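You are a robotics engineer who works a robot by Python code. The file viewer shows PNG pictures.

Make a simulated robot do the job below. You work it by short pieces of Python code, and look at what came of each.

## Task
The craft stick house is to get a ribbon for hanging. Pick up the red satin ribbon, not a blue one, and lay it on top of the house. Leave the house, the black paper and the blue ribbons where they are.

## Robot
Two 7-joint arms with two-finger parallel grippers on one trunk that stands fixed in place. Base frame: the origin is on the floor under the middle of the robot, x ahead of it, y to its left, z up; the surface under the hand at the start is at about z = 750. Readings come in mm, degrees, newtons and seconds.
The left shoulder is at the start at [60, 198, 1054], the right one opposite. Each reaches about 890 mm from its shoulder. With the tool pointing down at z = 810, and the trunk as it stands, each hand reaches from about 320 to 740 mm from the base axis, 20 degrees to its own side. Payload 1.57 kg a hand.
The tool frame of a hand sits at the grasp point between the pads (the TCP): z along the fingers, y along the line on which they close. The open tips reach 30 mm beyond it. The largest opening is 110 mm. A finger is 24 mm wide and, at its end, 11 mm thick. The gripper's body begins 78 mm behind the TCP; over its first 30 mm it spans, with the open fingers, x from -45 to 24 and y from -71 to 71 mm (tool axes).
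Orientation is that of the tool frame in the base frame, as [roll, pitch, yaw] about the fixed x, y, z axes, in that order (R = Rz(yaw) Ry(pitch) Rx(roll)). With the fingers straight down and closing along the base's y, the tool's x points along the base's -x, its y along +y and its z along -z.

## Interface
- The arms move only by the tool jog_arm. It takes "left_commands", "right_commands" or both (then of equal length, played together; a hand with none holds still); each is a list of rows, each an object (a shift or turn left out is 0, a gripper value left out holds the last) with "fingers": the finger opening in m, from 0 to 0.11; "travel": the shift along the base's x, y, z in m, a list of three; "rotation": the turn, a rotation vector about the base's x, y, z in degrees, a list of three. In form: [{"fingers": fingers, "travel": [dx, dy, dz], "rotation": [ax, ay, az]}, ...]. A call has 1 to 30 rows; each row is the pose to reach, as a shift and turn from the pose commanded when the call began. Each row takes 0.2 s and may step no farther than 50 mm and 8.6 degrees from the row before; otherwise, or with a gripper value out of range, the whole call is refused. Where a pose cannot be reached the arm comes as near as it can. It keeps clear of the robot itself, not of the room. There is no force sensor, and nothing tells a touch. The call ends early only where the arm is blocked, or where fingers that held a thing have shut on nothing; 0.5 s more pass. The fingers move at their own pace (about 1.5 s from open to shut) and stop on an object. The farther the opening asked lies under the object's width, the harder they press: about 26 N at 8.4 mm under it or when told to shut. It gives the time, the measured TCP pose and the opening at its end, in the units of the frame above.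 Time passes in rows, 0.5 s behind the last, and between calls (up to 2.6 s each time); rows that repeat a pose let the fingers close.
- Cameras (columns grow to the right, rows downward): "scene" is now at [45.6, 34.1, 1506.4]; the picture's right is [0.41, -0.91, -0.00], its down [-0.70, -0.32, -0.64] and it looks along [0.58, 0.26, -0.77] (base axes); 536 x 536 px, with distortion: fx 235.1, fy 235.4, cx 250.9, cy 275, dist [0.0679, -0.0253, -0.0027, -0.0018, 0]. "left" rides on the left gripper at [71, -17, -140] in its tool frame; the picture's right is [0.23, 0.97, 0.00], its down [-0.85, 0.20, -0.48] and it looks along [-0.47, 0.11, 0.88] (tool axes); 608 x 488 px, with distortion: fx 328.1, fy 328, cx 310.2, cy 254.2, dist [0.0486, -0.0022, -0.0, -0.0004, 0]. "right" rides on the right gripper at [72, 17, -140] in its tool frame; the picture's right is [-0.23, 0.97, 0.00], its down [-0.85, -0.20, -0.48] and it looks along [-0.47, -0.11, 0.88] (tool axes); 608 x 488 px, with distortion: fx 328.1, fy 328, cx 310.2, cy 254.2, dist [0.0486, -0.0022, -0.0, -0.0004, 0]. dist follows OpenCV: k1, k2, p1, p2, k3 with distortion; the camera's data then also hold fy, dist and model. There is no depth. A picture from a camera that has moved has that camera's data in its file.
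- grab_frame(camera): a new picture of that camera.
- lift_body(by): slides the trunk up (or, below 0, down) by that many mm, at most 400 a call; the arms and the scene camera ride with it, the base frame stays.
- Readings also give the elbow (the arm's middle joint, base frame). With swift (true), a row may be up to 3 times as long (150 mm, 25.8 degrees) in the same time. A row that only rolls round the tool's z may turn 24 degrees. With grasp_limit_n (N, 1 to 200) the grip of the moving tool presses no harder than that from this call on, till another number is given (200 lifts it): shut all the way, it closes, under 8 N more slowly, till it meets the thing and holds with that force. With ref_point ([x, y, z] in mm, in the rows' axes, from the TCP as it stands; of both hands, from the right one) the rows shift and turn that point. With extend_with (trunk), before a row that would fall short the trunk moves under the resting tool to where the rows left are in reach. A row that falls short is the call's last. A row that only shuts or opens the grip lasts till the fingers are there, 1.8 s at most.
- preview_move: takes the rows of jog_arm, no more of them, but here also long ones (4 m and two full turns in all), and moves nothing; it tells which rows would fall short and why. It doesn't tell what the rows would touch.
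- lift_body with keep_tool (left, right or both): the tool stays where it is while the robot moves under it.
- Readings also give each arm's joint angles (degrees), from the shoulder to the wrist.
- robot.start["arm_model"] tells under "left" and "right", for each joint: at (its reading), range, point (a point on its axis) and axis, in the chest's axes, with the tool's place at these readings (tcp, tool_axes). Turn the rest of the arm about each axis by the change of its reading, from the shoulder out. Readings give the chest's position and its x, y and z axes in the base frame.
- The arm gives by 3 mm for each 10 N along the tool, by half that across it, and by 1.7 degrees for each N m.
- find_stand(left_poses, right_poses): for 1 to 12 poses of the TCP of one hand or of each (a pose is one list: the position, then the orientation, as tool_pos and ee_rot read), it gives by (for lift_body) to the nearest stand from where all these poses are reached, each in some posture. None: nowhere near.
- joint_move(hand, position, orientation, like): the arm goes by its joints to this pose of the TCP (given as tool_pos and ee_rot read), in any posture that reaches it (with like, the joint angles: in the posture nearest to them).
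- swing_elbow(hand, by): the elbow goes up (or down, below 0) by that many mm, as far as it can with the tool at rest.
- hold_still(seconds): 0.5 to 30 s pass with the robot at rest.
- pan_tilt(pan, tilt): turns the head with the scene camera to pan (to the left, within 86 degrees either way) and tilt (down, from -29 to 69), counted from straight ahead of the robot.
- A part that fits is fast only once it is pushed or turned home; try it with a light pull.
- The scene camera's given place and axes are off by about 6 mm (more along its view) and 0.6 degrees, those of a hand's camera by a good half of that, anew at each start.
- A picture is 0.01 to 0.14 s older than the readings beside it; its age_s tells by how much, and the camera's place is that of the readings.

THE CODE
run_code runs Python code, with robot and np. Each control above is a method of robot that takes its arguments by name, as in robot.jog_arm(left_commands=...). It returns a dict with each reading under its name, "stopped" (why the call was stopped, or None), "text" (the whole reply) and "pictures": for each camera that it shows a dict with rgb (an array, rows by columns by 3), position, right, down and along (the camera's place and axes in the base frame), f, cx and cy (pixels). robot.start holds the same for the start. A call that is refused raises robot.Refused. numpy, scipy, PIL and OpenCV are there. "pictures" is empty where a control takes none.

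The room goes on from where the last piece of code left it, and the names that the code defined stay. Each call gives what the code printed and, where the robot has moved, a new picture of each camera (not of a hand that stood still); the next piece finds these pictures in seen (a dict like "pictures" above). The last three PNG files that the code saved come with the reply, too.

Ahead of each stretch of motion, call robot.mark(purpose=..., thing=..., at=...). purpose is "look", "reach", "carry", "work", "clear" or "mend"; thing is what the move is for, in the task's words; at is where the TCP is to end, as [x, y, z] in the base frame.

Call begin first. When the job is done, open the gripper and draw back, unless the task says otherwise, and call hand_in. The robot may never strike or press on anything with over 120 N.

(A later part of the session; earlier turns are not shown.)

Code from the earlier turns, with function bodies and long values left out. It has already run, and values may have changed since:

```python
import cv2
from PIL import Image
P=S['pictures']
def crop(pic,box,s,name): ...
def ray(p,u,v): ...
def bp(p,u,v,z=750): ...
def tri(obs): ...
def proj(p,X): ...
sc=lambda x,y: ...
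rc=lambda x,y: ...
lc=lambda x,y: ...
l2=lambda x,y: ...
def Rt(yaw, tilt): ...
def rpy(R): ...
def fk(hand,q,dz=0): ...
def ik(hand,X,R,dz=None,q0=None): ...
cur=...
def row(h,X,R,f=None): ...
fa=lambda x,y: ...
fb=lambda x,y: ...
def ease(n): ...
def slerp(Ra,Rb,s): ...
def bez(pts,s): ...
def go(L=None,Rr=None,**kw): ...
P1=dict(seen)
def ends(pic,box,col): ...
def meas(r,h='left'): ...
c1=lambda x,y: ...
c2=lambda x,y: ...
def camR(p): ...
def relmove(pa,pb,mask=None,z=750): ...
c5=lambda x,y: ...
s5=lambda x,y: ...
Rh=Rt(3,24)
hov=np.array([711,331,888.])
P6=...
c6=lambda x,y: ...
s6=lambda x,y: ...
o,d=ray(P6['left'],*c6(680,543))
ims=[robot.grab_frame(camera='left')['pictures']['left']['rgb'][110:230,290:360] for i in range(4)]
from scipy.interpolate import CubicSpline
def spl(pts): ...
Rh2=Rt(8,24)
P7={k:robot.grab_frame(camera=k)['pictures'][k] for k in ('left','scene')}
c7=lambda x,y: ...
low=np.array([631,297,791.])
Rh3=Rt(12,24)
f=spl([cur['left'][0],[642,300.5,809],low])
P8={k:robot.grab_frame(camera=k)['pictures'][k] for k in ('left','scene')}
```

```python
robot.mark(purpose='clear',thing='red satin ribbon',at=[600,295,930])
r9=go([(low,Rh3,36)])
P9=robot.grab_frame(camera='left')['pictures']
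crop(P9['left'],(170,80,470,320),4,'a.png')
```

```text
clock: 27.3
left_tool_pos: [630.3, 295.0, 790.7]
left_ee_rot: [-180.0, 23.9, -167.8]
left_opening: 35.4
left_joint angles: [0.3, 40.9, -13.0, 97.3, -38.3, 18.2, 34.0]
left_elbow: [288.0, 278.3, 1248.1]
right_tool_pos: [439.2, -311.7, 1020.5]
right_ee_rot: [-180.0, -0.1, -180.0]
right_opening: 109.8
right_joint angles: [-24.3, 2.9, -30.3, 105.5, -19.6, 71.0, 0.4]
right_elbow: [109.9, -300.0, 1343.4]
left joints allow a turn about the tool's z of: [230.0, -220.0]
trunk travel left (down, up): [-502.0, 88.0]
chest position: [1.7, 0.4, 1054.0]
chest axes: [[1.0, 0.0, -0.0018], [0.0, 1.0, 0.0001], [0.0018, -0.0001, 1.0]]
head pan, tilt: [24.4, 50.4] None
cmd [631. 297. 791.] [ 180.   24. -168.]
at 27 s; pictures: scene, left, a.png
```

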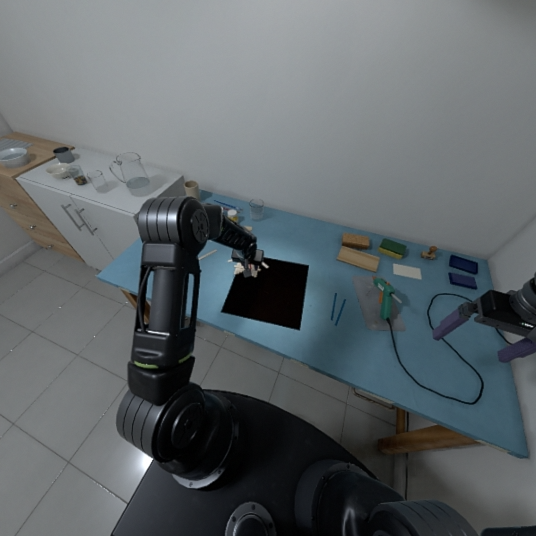

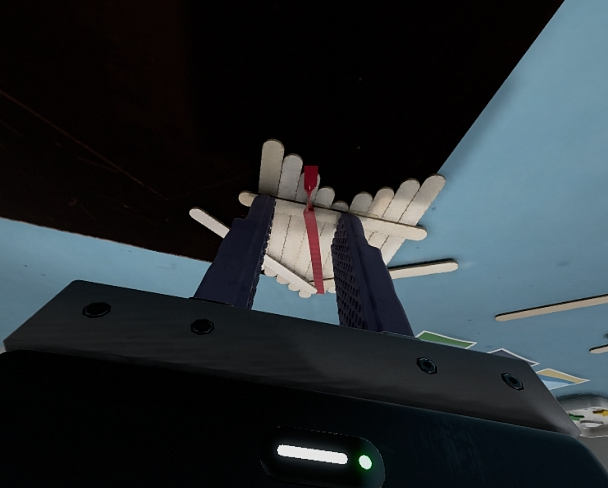

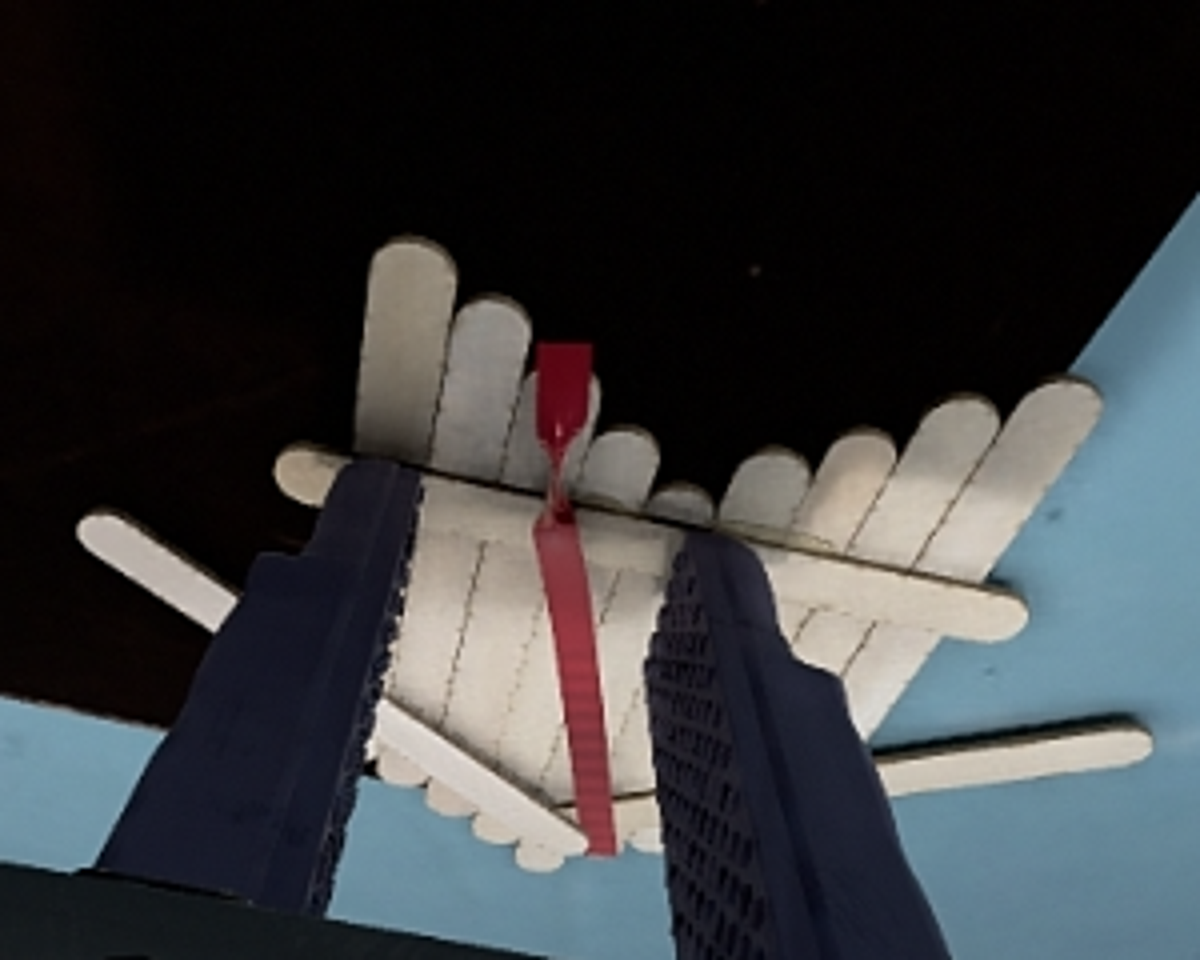

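```python
end=np.array([600,295,930.])
r10=go([(bez([low,low+[-3,0,70],end],s),Rh3,36+44*s) for s in ease(8)])
P10={k:robot.grab_frame(camera=k)['pictures'][k] for k in ('left','scene')}
crop(P10['left'],(200,20,480,240),4,'a.png')
a=np.vstack([P1['scene']['rgb'][190:350,140:480],P10['scene']['rgb'][190:350,140:480],P['scene']['rgb'][190:350,140:480]])
Image.fromarray(cv2.resize(a,None,fx=3,fy=3,interpolation=cv2.INTER_CUBIC)).save('b.png')
```

```text
clock: 29.6
left_tool_pos: [598.4, 293.3, 930.3]
left_ee_rot: [179.8, 24.2, -167.9]
left_opening: 81.2
left_joint angles: [-2.5, 20.8, -8.6, 103.4, -34.4, 33.5, 28.2]
left_elbow: [202.7, 290.9, 1311.2]
right_tool_pos: [439.2, -311.7, 1020.5]
right_ee_rot: [-180.0, -0.1, -180.0]
right_opening: 109.8
right_joint angles: [-24.3, 3.0, -30.3, 105.4, -19.6, 71.0, 0.4]
right_elbow: [109.9, -300.0, 1343.4]
left joints allow a turn about the tool's z of: [210.0, -210.0]
trunk travel left (down, up): [-502.0, 88.0]
chest position: [1.4, 0.4, 1054.0]
chest axes: [[1.0, 0.0, -0.0015], [0.0, 1.0, 0.0001], [0.0015, -0.0001, 1.0]]
head pan, tilt: [24.4, 50.4] None
cmd [600. 295. 930.] [ 180.   24. -168.]
at 30 s; pictures: scene, left, a.png, b.png
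```

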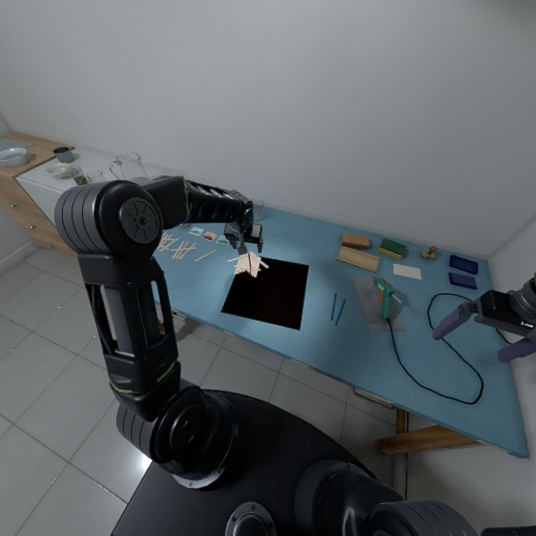

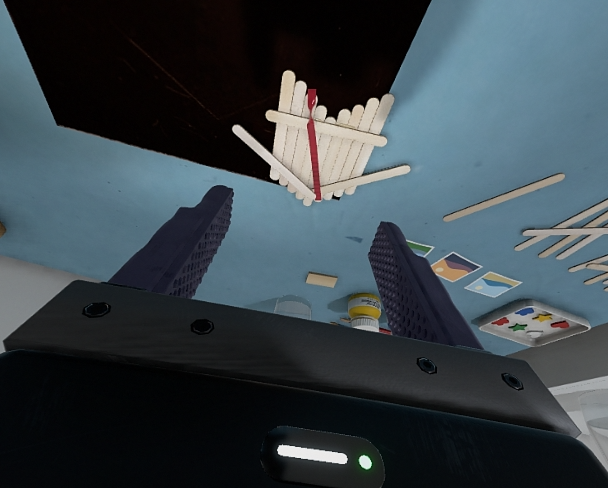

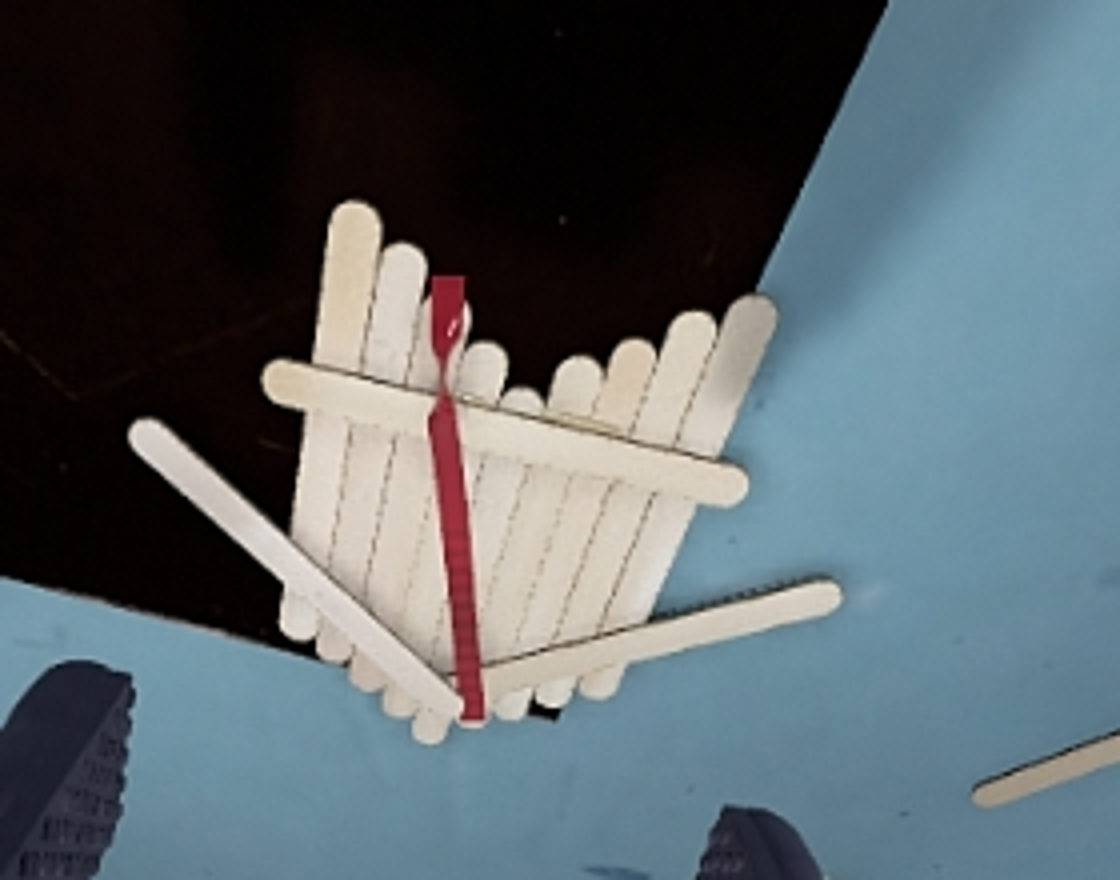

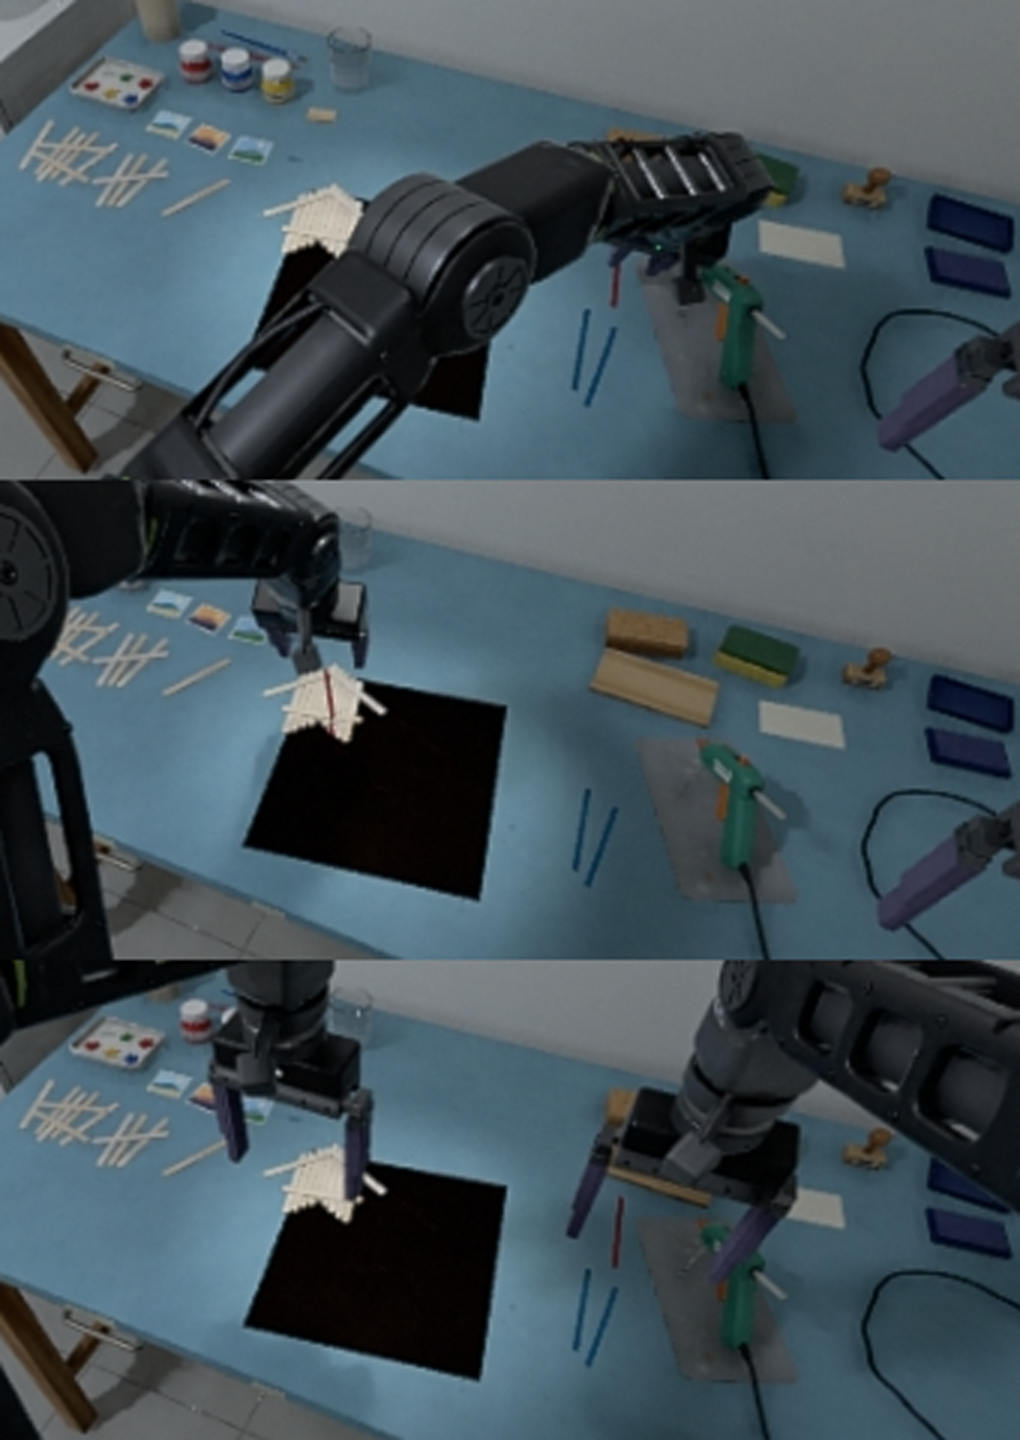

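Request:
hand_in()

```text
Handed in.
```

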